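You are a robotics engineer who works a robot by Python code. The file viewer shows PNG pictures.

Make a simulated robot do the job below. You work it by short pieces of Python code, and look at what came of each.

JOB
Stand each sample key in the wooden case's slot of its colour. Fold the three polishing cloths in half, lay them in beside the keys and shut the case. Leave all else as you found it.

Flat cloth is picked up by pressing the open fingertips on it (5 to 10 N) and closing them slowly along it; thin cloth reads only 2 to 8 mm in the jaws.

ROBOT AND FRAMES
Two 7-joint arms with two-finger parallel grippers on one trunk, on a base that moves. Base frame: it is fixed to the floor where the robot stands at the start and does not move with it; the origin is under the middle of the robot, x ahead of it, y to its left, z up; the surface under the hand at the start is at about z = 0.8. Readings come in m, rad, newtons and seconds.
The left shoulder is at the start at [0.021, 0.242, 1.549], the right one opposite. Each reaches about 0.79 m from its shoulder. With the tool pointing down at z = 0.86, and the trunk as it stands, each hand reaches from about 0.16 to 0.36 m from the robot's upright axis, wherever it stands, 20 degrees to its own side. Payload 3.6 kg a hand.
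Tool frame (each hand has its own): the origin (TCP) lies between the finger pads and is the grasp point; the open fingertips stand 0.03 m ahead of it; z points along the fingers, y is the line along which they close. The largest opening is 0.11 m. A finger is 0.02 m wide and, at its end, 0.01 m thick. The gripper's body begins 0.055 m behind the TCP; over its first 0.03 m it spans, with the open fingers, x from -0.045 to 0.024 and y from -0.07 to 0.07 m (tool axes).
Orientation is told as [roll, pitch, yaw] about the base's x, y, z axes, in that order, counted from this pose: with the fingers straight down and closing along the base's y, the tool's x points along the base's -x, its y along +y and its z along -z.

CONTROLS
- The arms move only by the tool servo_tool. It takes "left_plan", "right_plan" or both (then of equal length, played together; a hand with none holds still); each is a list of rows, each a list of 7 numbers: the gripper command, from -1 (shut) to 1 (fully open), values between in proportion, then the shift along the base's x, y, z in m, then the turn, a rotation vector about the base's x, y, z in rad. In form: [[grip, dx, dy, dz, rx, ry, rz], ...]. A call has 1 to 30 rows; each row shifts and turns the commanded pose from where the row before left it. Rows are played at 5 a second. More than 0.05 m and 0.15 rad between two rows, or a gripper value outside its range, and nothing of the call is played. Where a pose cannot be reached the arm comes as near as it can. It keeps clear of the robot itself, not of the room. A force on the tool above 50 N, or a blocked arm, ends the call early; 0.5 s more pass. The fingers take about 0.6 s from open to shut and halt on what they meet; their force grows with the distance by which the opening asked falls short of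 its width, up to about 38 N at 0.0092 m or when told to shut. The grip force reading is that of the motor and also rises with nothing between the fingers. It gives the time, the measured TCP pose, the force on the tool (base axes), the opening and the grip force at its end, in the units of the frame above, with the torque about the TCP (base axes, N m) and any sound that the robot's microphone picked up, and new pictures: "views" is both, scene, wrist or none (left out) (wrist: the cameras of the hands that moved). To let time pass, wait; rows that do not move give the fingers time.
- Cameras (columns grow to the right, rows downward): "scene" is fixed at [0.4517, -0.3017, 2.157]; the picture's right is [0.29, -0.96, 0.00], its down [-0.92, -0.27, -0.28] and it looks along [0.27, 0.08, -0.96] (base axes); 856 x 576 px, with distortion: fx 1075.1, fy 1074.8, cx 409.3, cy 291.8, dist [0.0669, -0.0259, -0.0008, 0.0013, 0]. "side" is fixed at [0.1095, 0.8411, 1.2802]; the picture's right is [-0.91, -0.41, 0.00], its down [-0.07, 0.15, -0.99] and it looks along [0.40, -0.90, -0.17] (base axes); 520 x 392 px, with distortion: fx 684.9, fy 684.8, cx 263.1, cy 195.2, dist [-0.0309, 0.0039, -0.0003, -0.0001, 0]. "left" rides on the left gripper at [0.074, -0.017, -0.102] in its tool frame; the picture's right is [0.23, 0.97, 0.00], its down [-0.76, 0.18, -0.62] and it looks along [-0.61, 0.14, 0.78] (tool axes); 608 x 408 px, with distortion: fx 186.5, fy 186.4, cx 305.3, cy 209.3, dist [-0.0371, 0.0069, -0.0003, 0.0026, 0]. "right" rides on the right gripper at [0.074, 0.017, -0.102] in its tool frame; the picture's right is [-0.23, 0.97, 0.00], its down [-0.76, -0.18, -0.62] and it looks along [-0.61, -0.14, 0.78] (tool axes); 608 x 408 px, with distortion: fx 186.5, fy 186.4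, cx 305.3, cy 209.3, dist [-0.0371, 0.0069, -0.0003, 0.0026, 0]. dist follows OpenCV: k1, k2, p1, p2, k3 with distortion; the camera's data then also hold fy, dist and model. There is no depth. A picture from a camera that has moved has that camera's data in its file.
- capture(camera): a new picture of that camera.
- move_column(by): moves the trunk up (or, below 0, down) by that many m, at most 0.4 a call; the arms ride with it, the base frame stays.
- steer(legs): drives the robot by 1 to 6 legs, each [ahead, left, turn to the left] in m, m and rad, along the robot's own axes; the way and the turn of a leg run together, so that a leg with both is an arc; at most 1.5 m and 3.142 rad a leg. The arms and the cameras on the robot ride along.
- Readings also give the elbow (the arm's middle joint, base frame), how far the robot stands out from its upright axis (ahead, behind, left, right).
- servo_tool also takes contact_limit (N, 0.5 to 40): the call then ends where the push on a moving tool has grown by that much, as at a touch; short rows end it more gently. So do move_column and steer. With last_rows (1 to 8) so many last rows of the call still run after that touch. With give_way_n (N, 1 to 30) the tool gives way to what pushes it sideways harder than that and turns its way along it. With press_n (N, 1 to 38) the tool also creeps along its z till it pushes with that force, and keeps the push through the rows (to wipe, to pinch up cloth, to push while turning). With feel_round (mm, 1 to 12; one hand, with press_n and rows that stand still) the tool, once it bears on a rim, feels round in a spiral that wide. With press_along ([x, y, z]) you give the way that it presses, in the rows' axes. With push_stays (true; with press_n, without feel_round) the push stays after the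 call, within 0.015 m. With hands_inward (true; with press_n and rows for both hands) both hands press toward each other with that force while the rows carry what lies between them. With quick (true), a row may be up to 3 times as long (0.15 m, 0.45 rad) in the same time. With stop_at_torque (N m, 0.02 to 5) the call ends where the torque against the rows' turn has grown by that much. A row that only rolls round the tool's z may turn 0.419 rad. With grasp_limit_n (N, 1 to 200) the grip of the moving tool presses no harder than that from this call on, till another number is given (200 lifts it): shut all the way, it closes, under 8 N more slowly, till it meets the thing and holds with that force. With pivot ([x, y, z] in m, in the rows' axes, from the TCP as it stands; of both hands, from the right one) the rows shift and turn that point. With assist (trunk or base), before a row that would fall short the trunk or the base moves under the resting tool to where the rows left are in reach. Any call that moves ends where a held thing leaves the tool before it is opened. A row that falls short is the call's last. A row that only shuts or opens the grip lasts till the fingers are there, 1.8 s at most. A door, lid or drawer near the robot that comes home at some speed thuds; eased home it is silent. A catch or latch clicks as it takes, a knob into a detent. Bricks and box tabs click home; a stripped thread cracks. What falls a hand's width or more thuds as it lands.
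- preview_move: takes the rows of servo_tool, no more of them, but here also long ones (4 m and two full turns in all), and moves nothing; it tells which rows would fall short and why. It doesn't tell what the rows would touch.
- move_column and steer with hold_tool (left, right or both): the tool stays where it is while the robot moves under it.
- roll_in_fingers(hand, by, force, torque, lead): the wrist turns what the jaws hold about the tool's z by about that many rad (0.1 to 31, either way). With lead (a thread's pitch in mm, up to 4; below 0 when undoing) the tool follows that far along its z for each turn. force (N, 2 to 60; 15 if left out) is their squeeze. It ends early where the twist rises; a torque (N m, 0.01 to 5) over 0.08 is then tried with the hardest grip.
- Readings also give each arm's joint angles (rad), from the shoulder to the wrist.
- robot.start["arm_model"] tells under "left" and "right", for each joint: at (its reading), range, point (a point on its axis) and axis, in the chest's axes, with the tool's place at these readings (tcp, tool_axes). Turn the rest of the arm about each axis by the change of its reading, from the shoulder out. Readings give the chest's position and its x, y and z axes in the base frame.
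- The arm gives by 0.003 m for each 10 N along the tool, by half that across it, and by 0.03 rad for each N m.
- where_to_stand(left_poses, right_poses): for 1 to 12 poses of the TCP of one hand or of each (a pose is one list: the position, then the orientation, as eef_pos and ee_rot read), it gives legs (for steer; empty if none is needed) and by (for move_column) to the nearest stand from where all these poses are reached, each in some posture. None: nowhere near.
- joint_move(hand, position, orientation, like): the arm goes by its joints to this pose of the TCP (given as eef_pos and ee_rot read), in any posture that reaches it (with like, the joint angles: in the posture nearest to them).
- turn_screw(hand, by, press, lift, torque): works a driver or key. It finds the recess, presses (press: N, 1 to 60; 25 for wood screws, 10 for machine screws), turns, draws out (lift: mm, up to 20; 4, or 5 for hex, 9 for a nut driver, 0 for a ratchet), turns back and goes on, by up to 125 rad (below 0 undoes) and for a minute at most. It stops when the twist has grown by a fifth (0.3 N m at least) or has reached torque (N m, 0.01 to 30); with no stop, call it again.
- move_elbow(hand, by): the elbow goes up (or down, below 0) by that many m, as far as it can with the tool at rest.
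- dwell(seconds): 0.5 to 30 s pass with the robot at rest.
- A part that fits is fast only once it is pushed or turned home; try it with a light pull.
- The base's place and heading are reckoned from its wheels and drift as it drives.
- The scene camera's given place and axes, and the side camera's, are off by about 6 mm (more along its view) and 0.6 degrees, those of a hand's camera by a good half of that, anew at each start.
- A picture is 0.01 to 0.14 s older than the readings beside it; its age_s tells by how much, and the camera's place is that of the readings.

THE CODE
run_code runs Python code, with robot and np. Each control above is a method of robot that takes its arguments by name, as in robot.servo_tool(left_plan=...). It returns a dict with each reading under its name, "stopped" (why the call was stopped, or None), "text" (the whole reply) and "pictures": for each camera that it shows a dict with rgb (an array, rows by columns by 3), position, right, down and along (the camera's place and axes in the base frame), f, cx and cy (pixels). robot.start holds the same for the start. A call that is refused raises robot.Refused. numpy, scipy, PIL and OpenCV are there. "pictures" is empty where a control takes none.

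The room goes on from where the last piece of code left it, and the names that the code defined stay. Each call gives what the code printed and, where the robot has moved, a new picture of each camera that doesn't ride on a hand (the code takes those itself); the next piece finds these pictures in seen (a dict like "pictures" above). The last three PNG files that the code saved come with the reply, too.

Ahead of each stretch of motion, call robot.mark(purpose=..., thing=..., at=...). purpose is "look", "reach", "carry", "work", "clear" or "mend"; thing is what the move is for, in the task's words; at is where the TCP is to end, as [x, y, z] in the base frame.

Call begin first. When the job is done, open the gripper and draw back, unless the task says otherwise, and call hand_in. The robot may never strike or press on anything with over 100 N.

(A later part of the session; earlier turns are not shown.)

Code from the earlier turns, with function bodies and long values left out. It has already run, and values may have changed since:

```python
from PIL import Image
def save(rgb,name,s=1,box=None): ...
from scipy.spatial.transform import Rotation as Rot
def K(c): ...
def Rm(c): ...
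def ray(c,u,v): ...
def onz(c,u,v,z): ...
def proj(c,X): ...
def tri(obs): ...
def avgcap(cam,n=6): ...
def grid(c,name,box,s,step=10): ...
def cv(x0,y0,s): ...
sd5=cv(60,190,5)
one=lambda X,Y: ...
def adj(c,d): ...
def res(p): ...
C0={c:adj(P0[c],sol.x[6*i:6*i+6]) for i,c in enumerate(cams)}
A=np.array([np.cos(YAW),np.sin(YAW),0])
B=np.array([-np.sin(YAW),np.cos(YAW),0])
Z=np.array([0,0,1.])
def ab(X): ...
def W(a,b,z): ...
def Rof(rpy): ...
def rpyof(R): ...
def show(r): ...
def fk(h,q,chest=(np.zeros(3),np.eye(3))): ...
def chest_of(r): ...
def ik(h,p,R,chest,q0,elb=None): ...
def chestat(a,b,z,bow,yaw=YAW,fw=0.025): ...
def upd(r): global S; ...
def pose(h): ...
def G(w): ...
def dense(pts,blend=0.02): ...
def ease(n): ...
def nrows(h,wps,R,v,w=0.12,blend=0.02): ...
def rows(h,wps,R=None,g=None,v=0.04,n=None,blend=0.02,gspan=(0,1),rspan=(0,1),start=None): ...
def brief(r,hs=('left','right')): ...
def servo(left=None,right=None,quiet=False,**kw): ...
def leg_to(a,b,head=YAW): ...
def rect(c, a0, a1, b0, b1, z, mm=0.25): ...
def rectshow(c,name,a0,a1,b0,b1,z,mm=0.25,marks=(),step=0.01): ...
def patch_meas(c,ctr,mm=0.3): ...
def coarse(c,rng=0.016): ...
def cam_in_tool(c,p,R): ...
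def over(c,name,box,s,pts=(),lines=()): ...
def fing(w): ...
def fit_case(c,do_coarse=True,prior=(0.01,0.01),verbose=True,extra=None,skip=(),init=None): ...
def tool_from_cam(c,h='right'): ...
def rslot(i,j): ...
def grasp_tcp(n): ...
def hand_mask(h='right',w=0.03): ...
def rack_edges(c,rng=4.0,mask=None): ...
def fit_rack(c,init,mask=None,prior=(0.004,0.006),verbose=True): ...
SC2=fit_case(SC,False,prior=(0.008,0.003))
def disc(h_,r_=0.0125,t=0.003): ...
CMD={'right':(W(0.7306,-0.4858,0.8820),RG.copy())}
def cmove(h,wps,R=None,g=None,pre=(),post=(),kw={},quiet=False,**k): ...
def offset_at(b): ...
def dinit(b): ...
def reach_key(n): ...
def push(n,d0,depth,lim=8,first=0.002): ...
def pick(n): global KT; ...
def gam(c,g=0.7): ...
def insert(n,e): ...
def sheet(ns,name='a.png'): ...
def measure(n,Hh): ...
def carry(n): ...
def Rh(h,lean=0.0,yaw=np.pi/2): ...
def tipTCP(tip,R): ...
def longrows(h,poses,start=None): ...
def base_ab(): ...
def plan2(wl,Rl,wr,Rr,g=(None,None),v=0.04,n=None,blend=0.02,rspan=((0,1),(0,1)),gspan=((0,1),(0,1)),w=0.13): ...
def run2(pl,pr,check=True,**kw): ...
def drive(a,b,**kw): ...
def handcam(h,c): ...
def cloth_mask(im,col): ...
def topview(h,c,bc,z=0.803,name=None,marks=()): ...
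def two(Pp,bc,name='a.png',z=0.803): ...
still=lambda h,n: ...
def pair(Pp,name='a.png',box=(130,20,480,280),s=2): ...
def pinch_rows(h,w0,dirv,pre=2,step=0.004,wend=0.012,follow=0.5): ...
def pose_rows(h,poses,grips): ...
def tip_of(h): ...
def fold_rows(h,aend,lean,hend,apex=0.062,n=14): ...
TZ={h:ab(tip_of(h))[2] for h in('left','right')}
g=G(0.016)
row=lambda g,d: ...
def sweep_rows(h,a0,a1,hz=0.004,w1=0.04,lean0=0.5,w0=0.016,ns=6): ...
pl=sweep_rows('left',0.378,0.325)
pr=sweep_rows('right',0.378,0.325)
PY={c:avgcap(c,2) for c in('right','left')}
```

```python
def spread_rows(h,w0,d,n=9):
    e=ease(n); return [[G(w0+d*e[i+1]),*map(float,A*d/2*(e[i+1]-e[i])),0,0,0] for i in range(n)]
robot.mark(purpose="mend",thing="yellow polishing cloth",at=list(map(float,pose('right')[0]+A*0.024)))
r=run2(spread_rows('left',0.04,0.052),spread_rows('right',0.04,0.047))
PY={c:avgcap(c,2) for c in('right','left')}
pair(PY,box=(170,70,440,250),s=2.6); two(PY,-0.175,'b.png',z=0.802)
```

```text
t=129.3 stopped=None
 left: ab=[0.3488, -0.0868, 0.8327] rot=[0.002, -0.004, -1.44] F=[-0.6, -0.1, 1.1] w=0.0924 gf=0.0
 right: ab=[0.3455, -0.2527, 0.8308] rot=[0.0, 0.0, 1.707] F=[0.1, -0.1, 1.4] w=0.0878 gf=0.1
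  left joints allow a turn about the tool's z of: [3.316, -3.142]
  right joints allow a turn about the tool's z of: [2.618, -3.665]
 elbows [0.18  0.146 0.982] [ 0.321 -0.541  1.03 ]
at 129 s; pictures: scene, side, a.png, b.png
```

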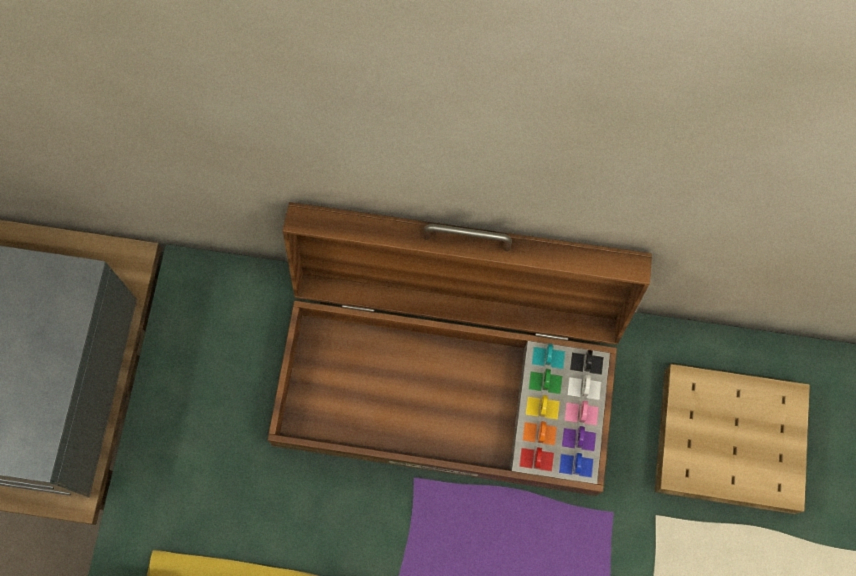

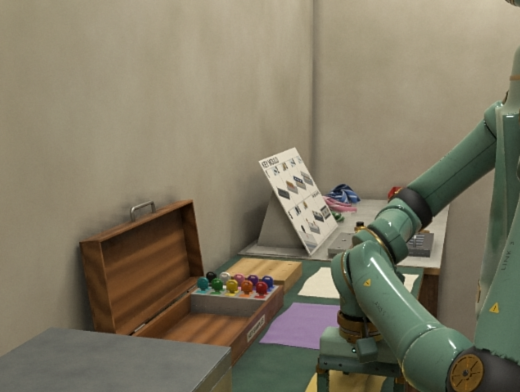

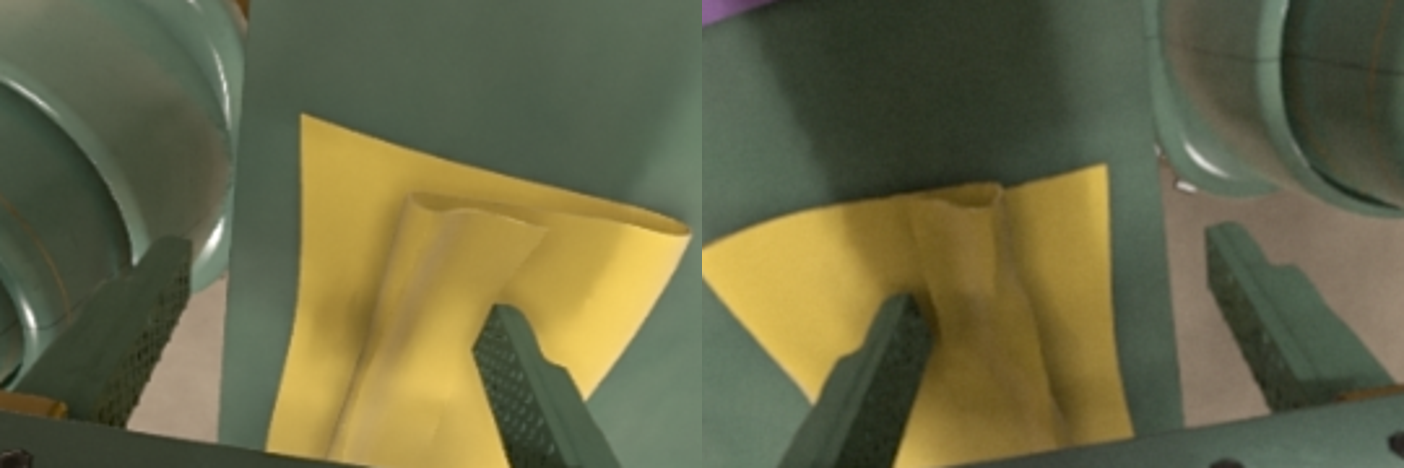

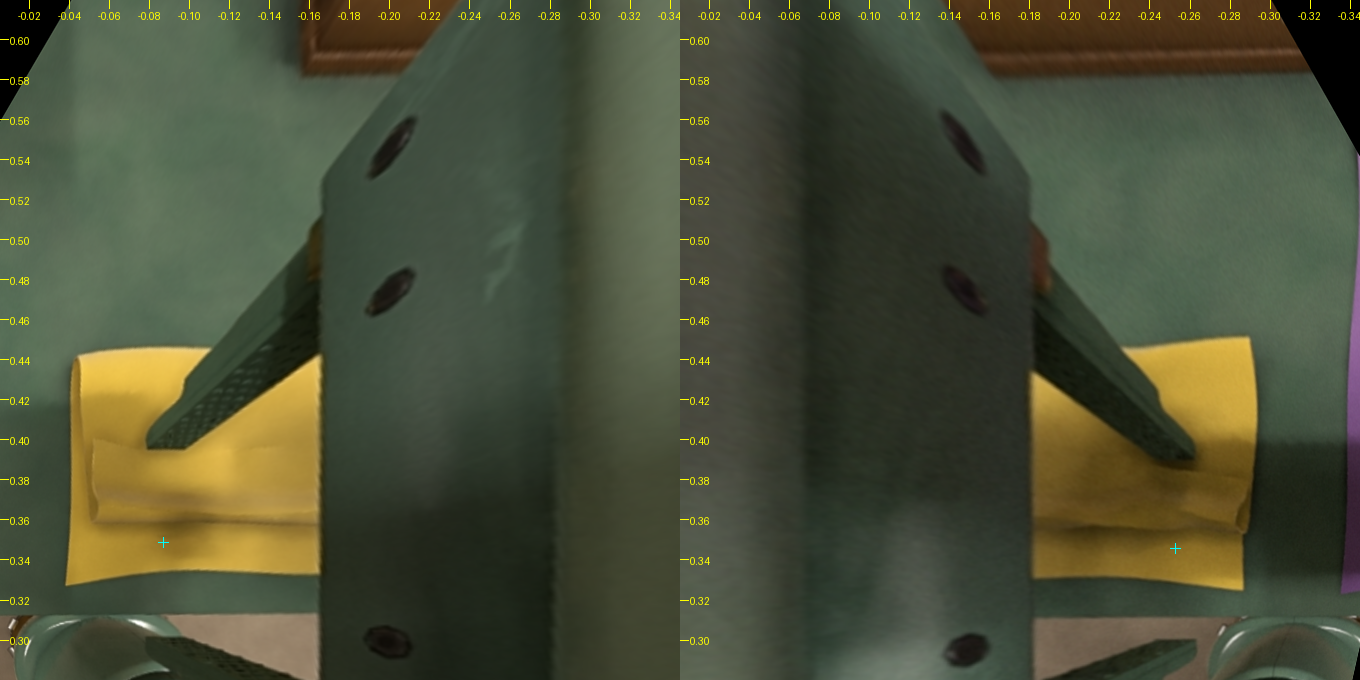

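```python
def resync(dz=0.0):
    for h in('left','right'): CMD[h]=(pose(h)[0]+Z*dz,CMD[h][1])
resync(-0.0004)
WO=0.03
def over_to(h,a,b,z,up=0.022):
    p=ab(CMD[h][0]); return [W(p[0],p[1],p[2]+up),W(a,b,p[2]+up),W(a,b,z)]
pl,pr=plan2(over_to('left',0.443,-0.087,0.8355),Rh('left'),over_to('right',0.446,-0.253,0.8335),Rh('right'),g=(G(WO),G(WO)),v=0.022,blend=0.01,gspan=((0.15,0.6),(0.15,0.6)))
robot.mark(purpose="reach",thing="yellow polishing cloth",at=list(map(float,W(0.446,-0.253,0.831))))
r=run2(pl,pr)
PY={c:avgcap(c,2) for c in('right','left')}
pair(PY,box=(170,70,440,250),s=2.6); two(PY,-0.175,'b.png',z=0.802)
```

```text
t=131.4 stopped=None
 left: ab=[0.4431, -0.0862, 0.8359] rot=[0.0, -0.002, -1.44] F=[0.2, 0.0, 0.1] w=0.0301 gf=0.1
 right: ab=[0.4455, -0.2533, 0.8341] rot=[0.002, 0.002, 1.707] F=[0.0, 0.1, 1.2] w=0.0301 gf=0.4
  left joints allow a turn about the tool's z of: [2.967, -3.316]
  right joints allow a turn about the tool's z of: [2.618, -3.316]
 elbows [0.236 0.113 0.988] [ 0.341 -0.522  1.049]
at 131 s; pictures: scene, side, a.png, b.png
```

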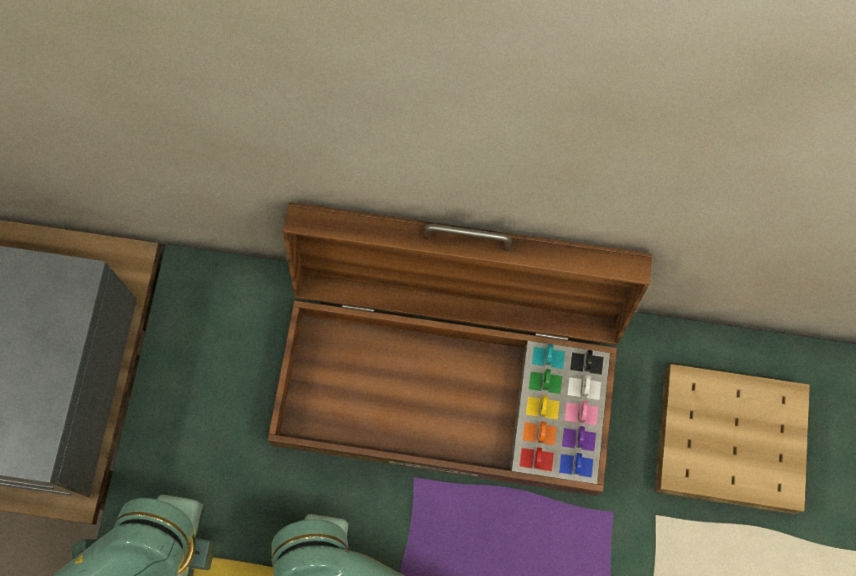

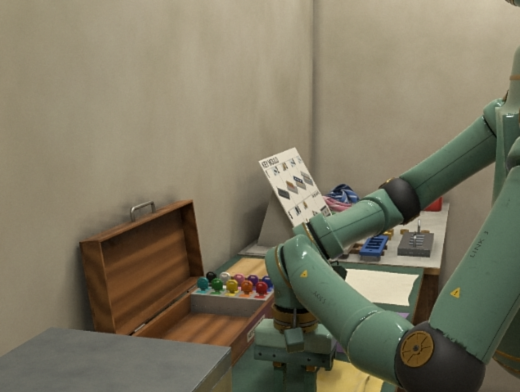

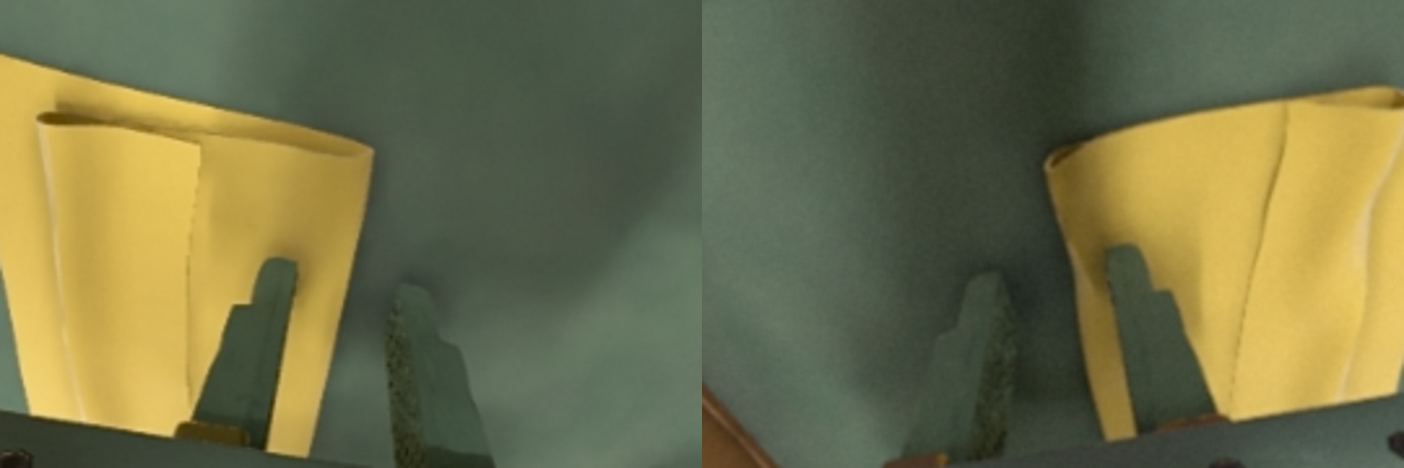

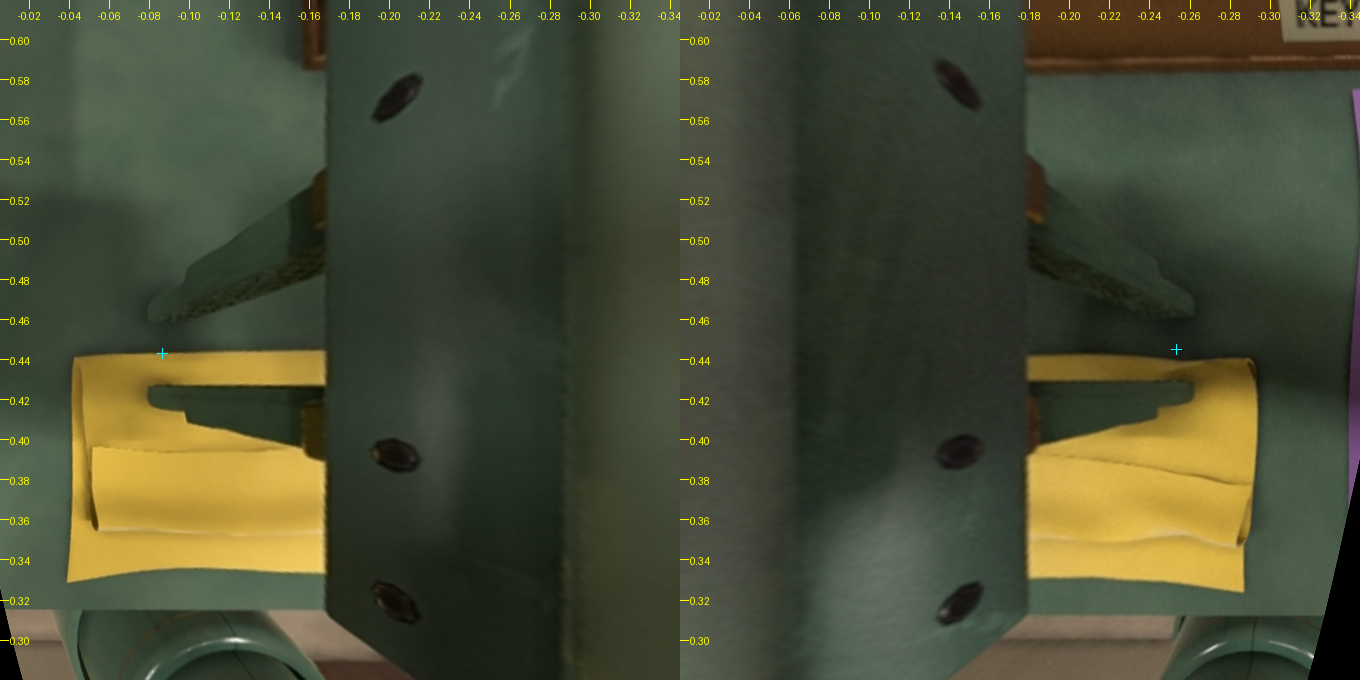

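```python
resync()
pl,pr=plan2(over_to('left',0.439,-0.087,0.8335,up=0.008),Rh('left'),over_to('right',0.4365,-0.253,0.8318,up=0.008),Rh('right'),g=(G(0.056),G(0.049)),n=5,blend=0.004,gspan=((0.2,0.6),(0.2,0.6)))
robot.mark(purpose="work",thing="yellow polishing cloth",at=list(map(float,W(0.432,-0.253,0.831))))
r=run2(pl,pr,check=False)
def slide_rows(h,w0,d,n=5):
    return still(h,2)+[[G(w0-d*(i+1)/n),*map(float,A*d/2/n),0,0,0] for i in range(n)]
r=run2(slide_rows('left',0.056,0.024),slide_rows('right',0.049,0.017),check=False,press_n=4)
PY={c:avgcap(c,2) for c in('right','left')}
pair(PY,box=(170,70,440,250),s=2.6); two(PY,-0.175,'b.png',z=0.801)
```

```text
t=132.9 stopped=None
 left: ab=[0.439, -0.0876, 0.8333] rot=[0.0, -0.002, -1.44] F=[0.0, 0.0, -0.3] w=0.0556 gf=0.1
 right: ab=[0.4368, -0.2532, 0.8321] rot=[0.002, 0.002, 1.707] F=[-0.3, 0.3, 0.4] w=0.0493 gf=0.1
  left joints allow a turn about the tool's z of: [2.967, -3.316]
  right joints allow a turn about the tool's z of: [2.618, -3.316]
 elbows [0.233 0.113 0.987] [ 0.339 -0.524  1.047]
t=134.6 stopped=None
 left: ab=[0.4501, -0.0874, 0.8322] rot=[-0.007, -0.005, -1.44] F=[-1.8, -0.5, 3.6] w=0.0322 gf=1.0
 right: ab=[0.4446, -0.2531, 0.8304] rot=[0.007, 0.0, 1.707] F=[-2.0, -0.8, 4.9] w=0.0322 gf=1.1
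  left joints allow a turn about the tool's z of: [2.967, -3.316]
  right joints allow a turn about the tool's z of: [2.967, -3.316]
 elbows [0.24  0.109 0.989] [ 0.341 -0.521  1.048]
at 135 s; pictures: scene, side, a.png, b.png
```

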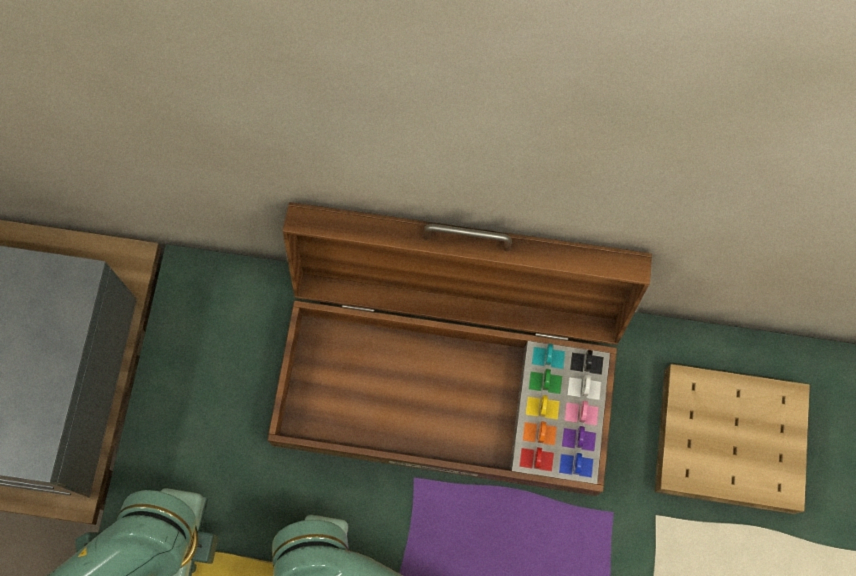

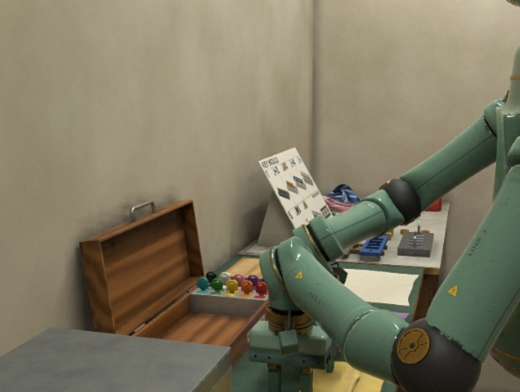

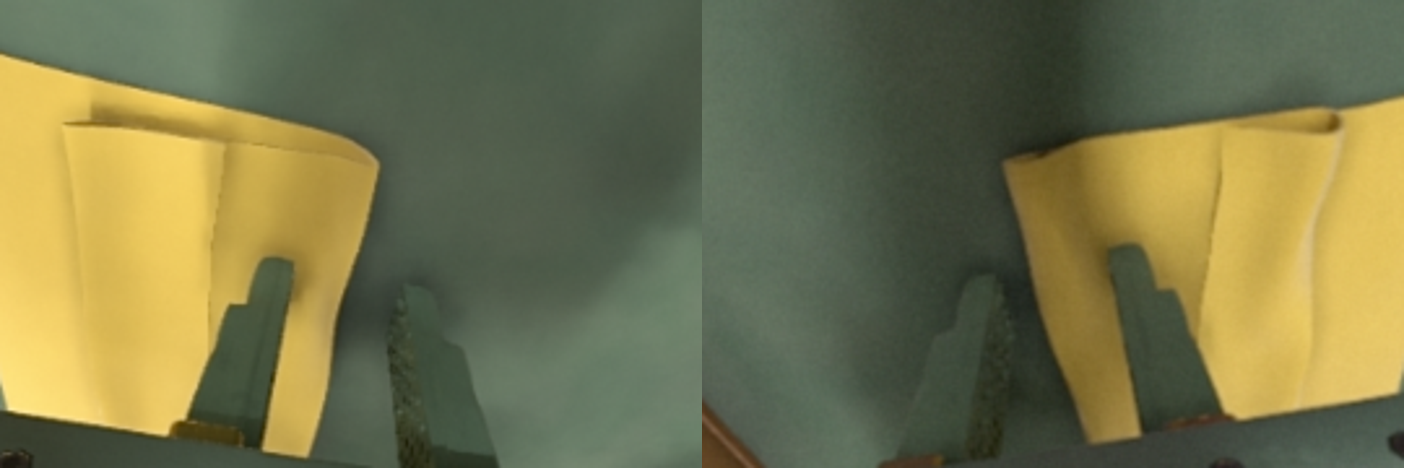

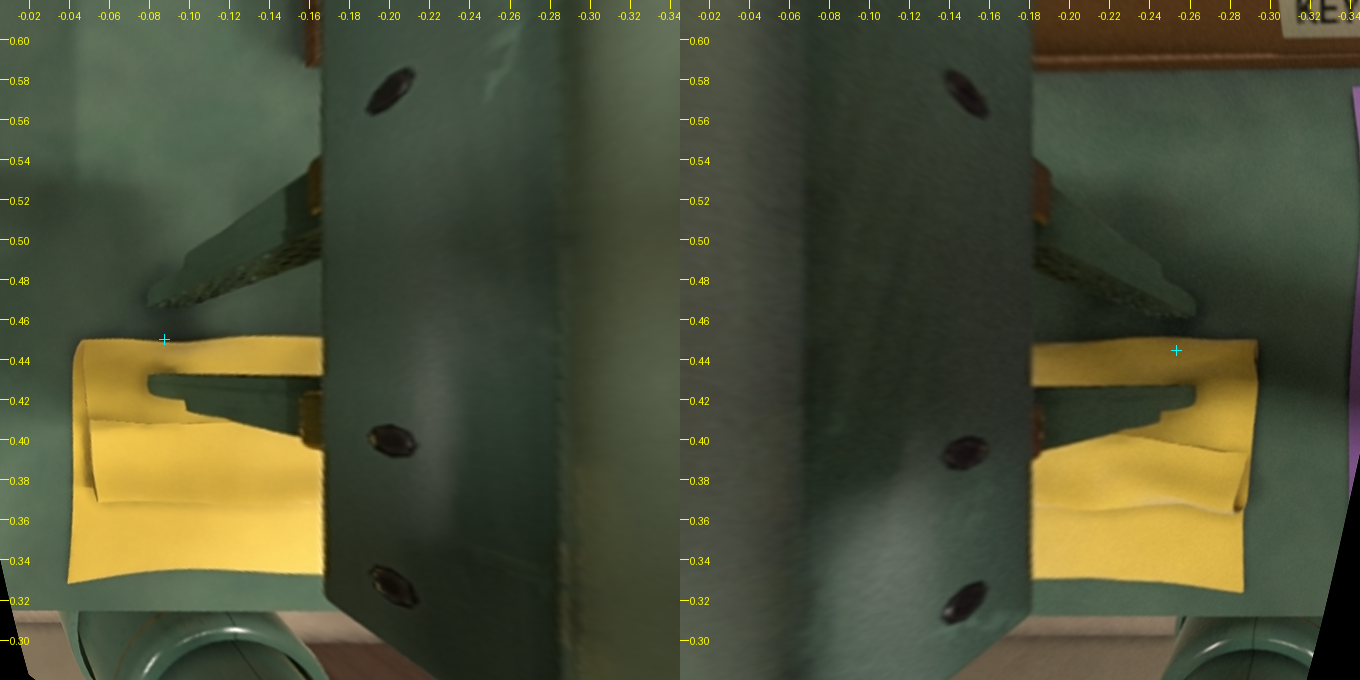

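```python
r=run2(pinch_rows('left',0.032,-A,pre=1,follow=0.4),pinch_rows('right',0.032,-A,pre=1,follow=0.5),check=False,press_n=7)
PY={c:avgcap(c,2) for c in('right','left')}
pair(PY,box=(170,70,440,250),s=2.6); two(PY,-0.175,'b.png',z=0.801)
```

```text
t=136.5 stopped=None
 left: ab=[0.4418, -0.088, 0.8322] rot=[0.004, -0.001, -1.438] F=[3.4, -0.3, 5.8] w=0.0032 gf=4.7
 right: ab=[0.4337, -0.2533, 0.8307] rot=[-0.01, -0.003, 1.705] F=[4.1, 1.2, 6.1] w=0.0021 gf=38.3
  left joints allow a turn about the tool's z of: [2.967, -3.316]
  right joints allow a turn about the tool's z of: [2.618, -3.316]
 elbows [0.234 0.113 0.988] [ 0.338 -0.527  1.045]
at 137 s; pictures: scene, side, a.png, b.png
```

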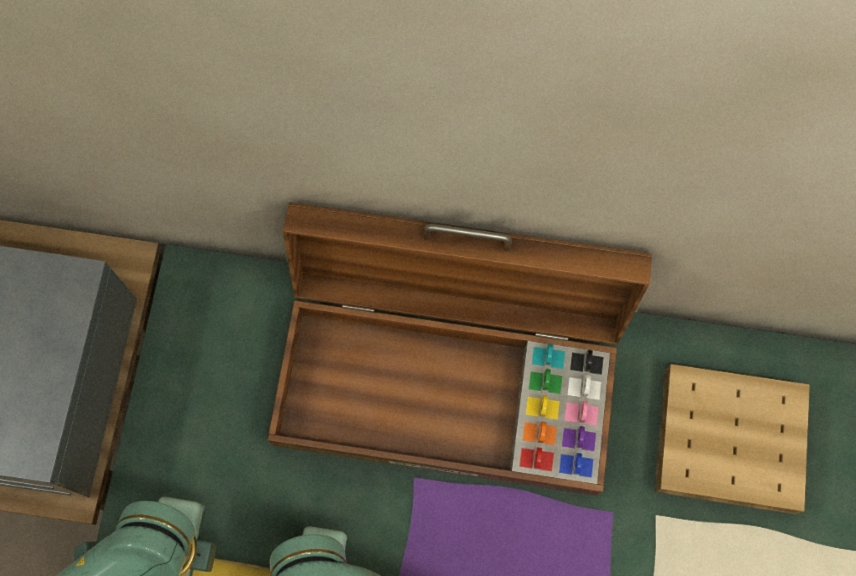

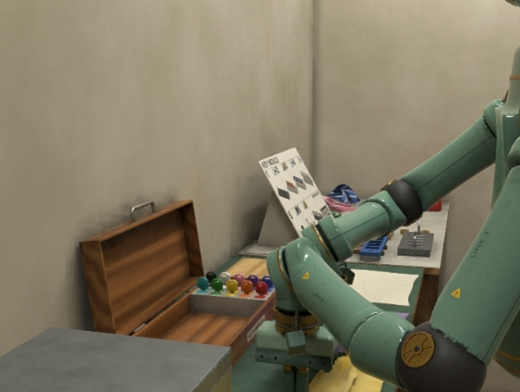

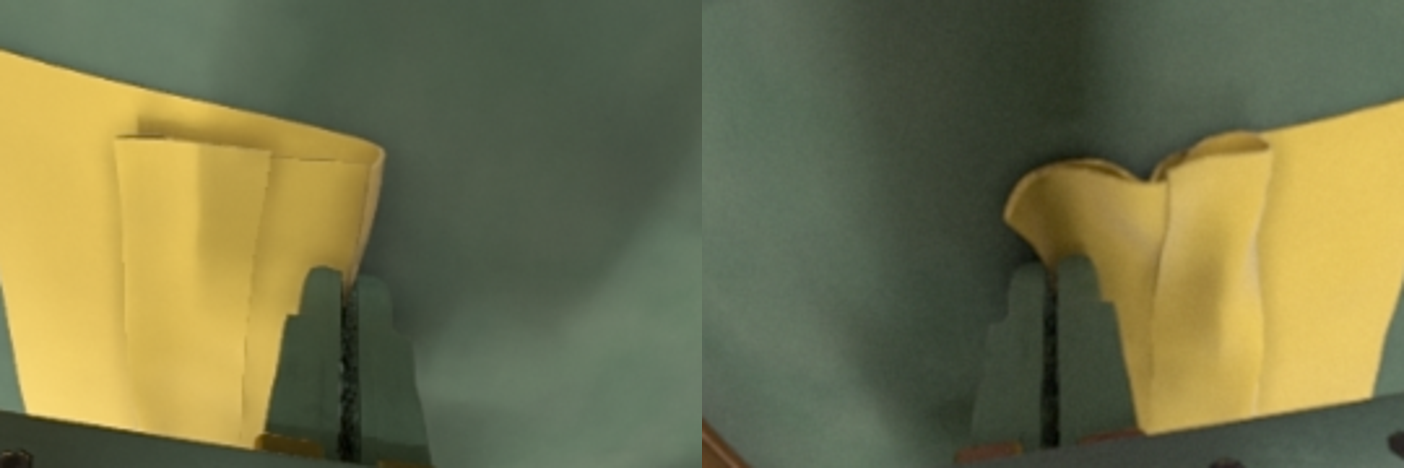

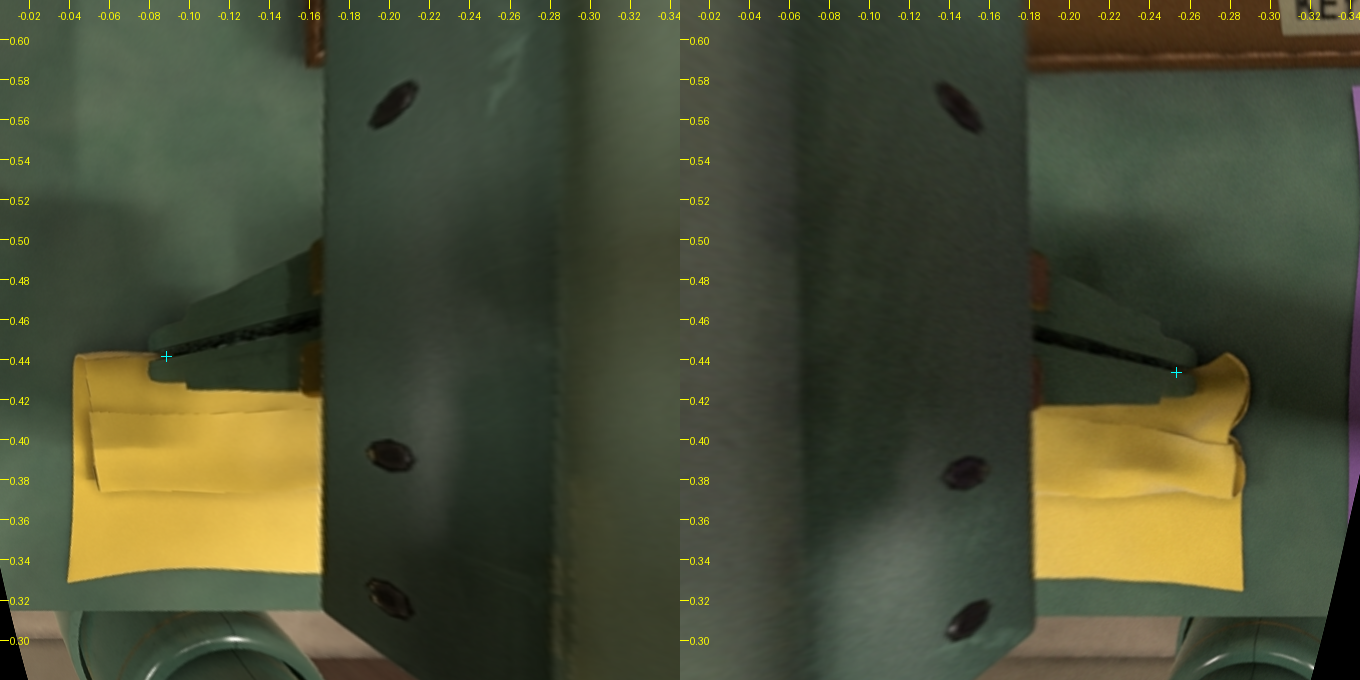

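```python
print(robot.capture(camera='left').get('left_gripper_force'))
CMD['left']=(W(0.4413,-0.088,0.8304),CMD['left'][1]);CMD['right']=(W(0.4330,-0.2533,0.8290),CMD['right'][1])
LEAN=0.5
def T2(h,a,b,z,lean): return tipTCP(W(a,b,z),Rh(h,lean))
pl,pr=plan2([W(0.425,-0.088,0.92),T2('left',0.49,-0.088,0.972,LEAN)],Rh('left',LEAN),[W(0.42,-0.253,0.919),T2('right',0.49,-0.253,0.970,LEAN)],Rh('right',LEAN),v=0.022,blend=0.04,rspan=((0.25,1),(0.25,1)))
robot.mark(purpose="carry",thing="yellow polishing cloth",at=list(map(float,W(0.65,-0.396,0.845))))
r=run2(still('left',1)+pl,still('right',1)+pr)
PY={c:avgcap(c,2) for c in('right','left','side')}
pair(PY,box=(130,20,480,280),s=2); grid(gam(PY['side']),'c.png',(200,200,460,392),4)
```

```text
None
t=139.7 stopped=None
 left: ab=[0.4741, -0.0881, 0.9976] rot=[0.497, 0.0, -1.438] F=[0.4, -0.8, -0.3] w=0.0021 gf=38.1
 right: ab=[0.4739, -0.253, 0.9957] rot=[-0.503, 0.002, 1.705] F=[0.1, 0.4, 0.3] w=0.0021 gf=37.8
  left joints allow a turn about the tool's z of: [3.491, -3.316]
  right joints allow a turn about the tool's z of: [2.793, -3.665]
 elbows [0.27  0.139 1.026] [ 0.384 -0.54   1.127]
at 141 s; pictures: scene, side, a.png, c.png
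```

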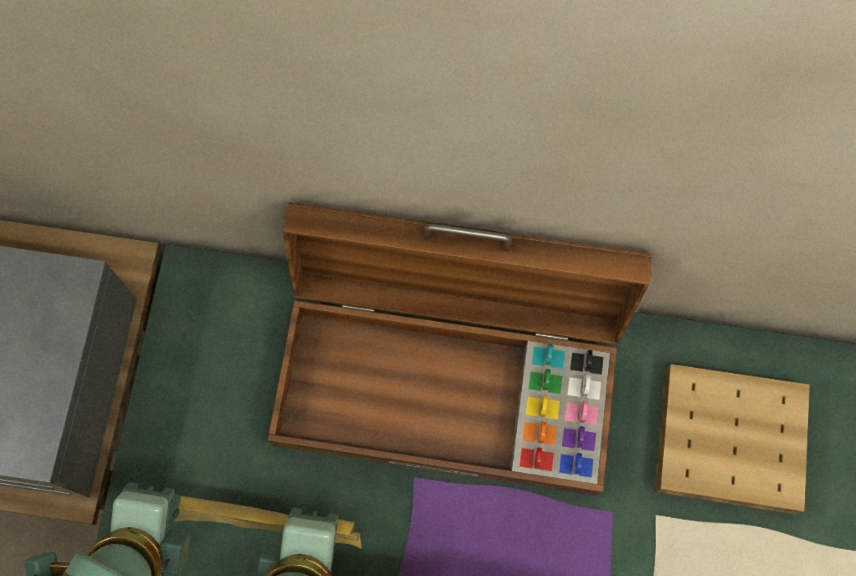

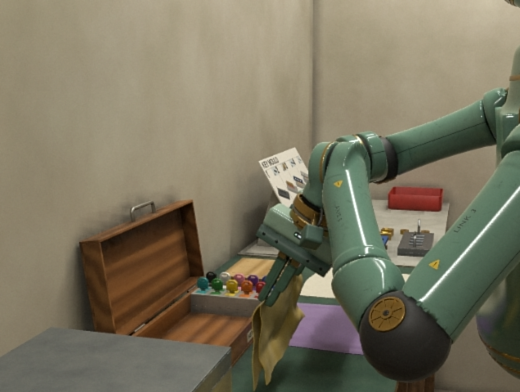

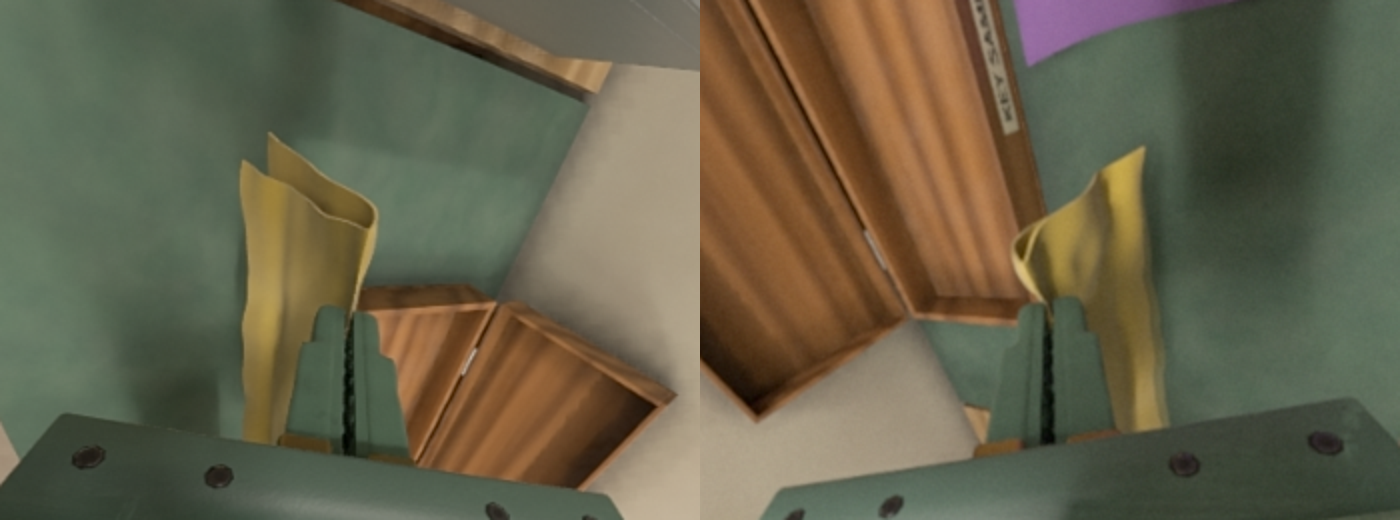

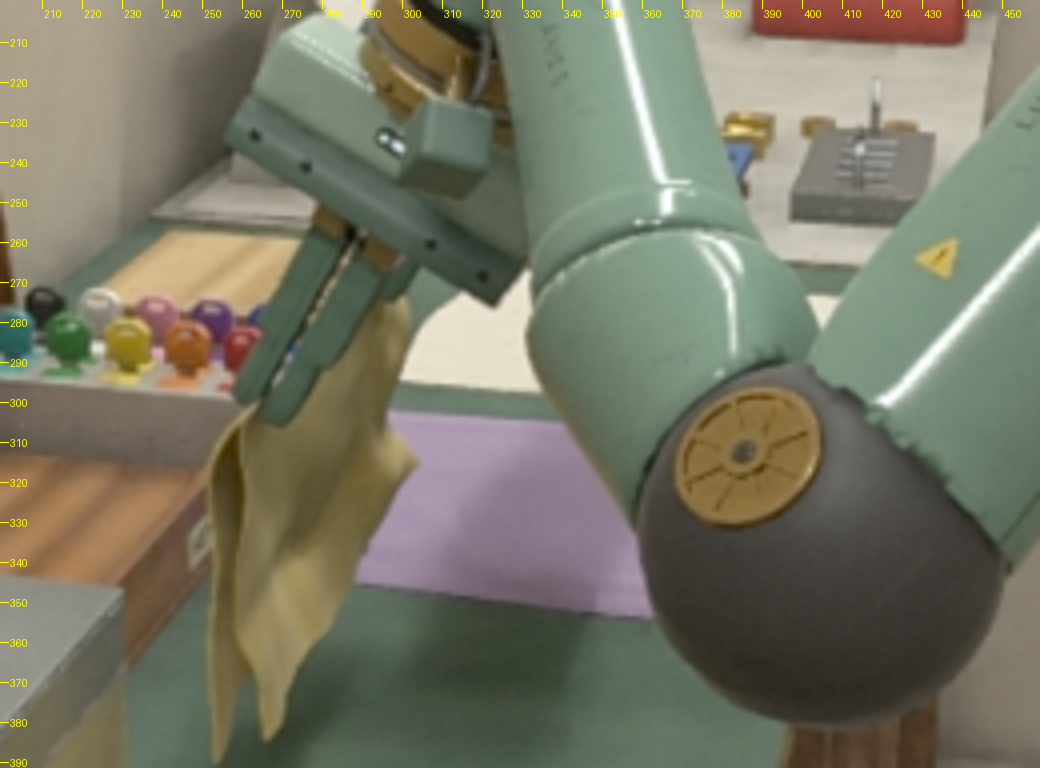

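```python
cl=handcam('left',PY['left']); sdc=dict(C0['side'],rgb=PY['side']['rgb']); f2=cv(130,20,2); s4=cv(200,200,4)
for a_,b_ in((f2(270,133),s4(217,762)),(f2(243,161),s4(270,742))):
    X,e_=tri([(cl,*a_),(sdc,*b_)]); print(np.round(ab(X),3),e_)
drive(0.07,-0.315)
PY={c:avgcap(c,2) for c in('right','left','side','scene')}
ims=[np.array(rectshow(handcam(h,PY[h]),None,0.56,0.80,-0.50,-0.14,0.8445,0.5,marks=[ab(pose(h)[0])[:2]],step=0.02)) for h in('left','right')]
Image.fromarray(np.hstack(ims)).save('a.png')
rectshow(dict(SC2,rgb=PY['scene']['rgb']),'b.png',0.42,0.80,-0.62,-0.04,0.8423,0.5,step=0.02)
for uv in (sd5(657,612),sd5(948,635)):
    o,d=ray(C0['side'],*uv); t=(-0.4647-o@B)/(d@B); print('floor',np.round(ab(o+t*d),4))
```

```text
[ 0.489 -0.039  0.856] [array([-1.5, -0.1]), array([-1.1, -0.4])]
[ 0.475 -0.054  0.858] [array([-1.9, -0. ]), array([-1.3, -0.4])]
t=142.2 stopped=None
 left: ab=[0.5041, -0.1592, 0.9975] rot=[0.497, 0.0, -1.44] F=[0.4, -0.7, -0.3] w=0.0021 gf=38.4
 right: ab=[0.5035, -0.3239, 0.9957] rot=[-0.503, 0.003, 1.705] F=[0.3, 0.2, 0.3] w=0.0021 gf=38.3
base [ 0.06898096 -0.31614996] [0.1106, -0.3041, 0.135]
floor [ 0.7593 -0.4647  0.8002]
floor [ 0.6304 -0.4647  0.8034]
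at 144 s; pictures: scene, side, a.png, b.png
```

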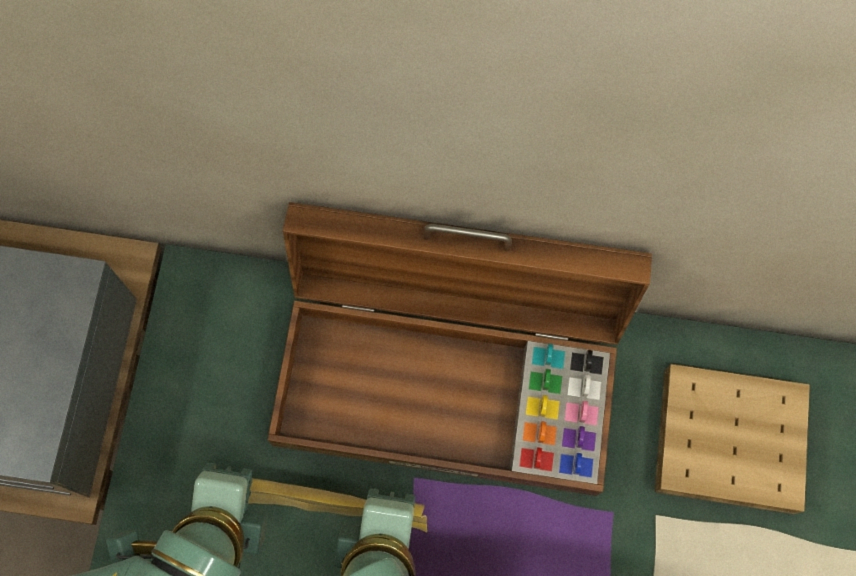

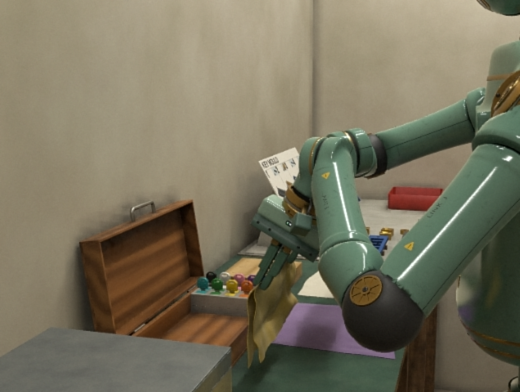

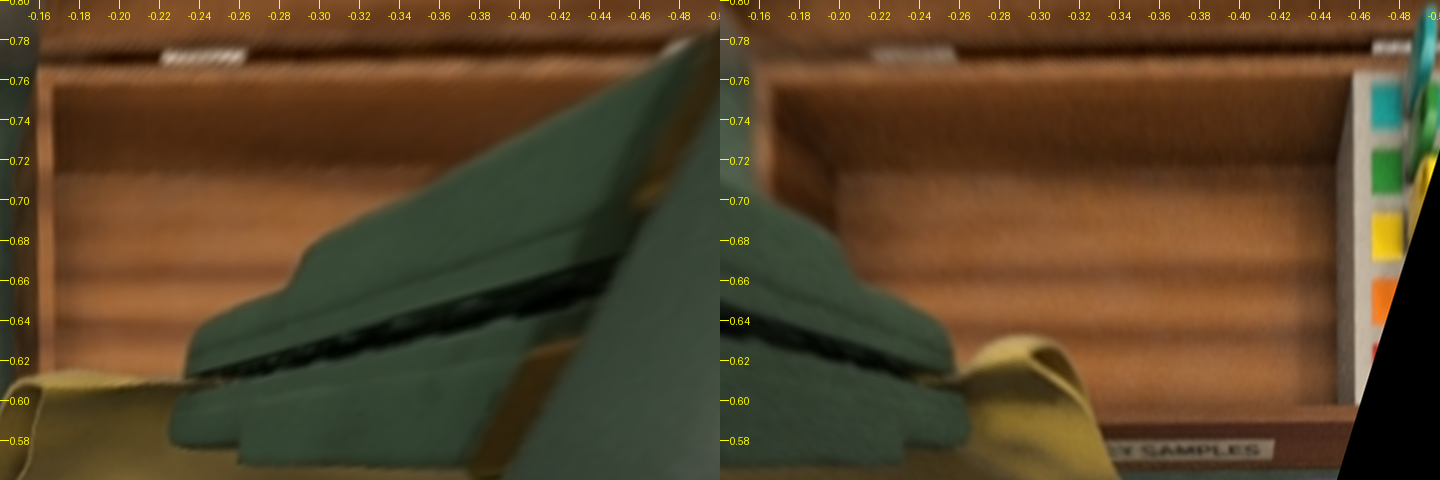

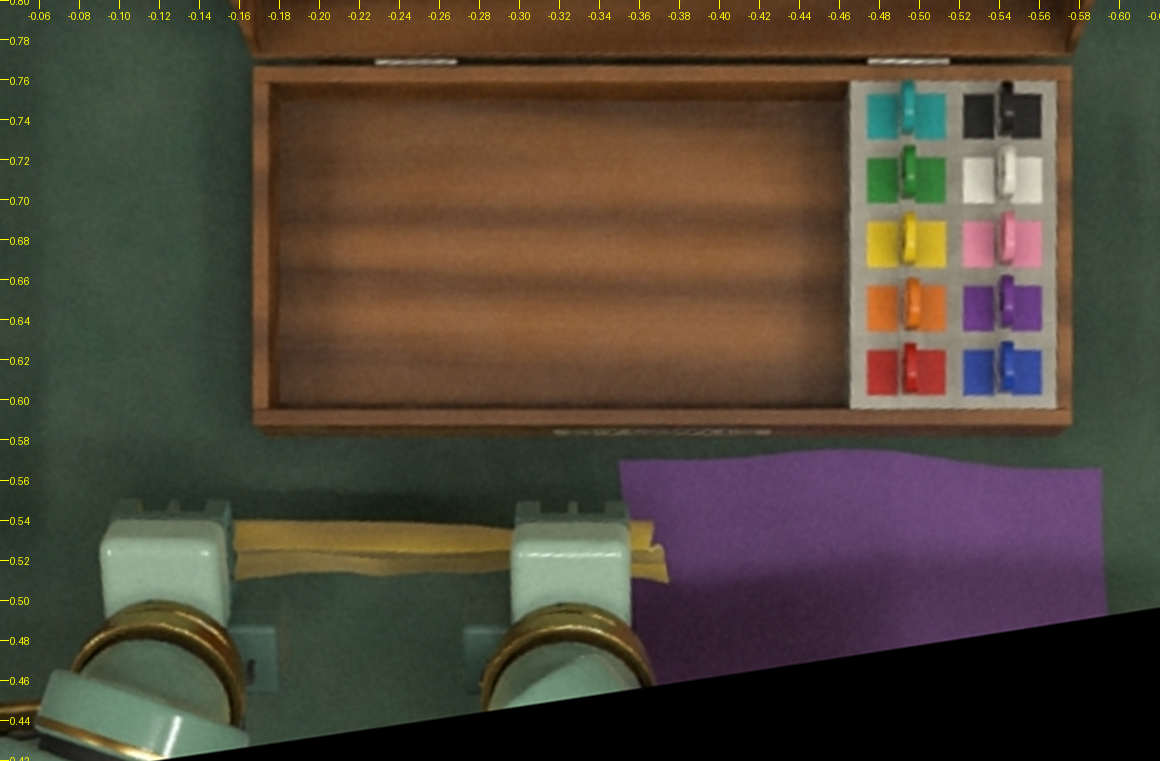

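```python
def wp(h,b,pts,lean=LEAN,dz=0.0): return [T2(h,a,b,z+dz,lean) for a,z in pts]
pts=[(0.735,0.978),(0.745,0.935)]
pl,pr=plan2([T2('left',0.60,-0.225,0.978,LEAN)]+wp('left',-0.233,pts),Rh('left',LEAN),[T2('right',0.60,-0.390,0.976,LEAN)]+wp('right',-0.398,pts,dz=-0.0015),Rh('right',LEAN),v=0.026,blend=0.03)
print(len(pl))
r=run2(pl,pr)
PY={c:avgcap(c,2) for c in('right','left','side')}
pair(PY,box=(130,20,480,280),s=2); grid(gam(PY['side']),'c.png',(100,180,330,392),4)
```

```text
13
t=146.7 stopped=None
 left: ab=[0.7303, -0.2333, 0.9609] rot=[0.503, -0.004, -1.435] F=[0.7, -1.5, -0.2] w=0.0021 gf=38.3
 right: ab=[0.7305, -0.3986, 0.9591] rot=[-0.499, 0.002, 1.705] F=[0.0, 0.5, 0.2] w=0.0021 gf=38.1
  left joints allow a turn about the tool's z of: [2.793, -3.84]
  right joints allow a turn about the tool's z of: [3.84, -2.793]
 elbows [ 0.403 -0.067  1.095] [ 0.419 -0.587  1.134]
at 147 s; pictures: scene, side, a.png, c.png
```

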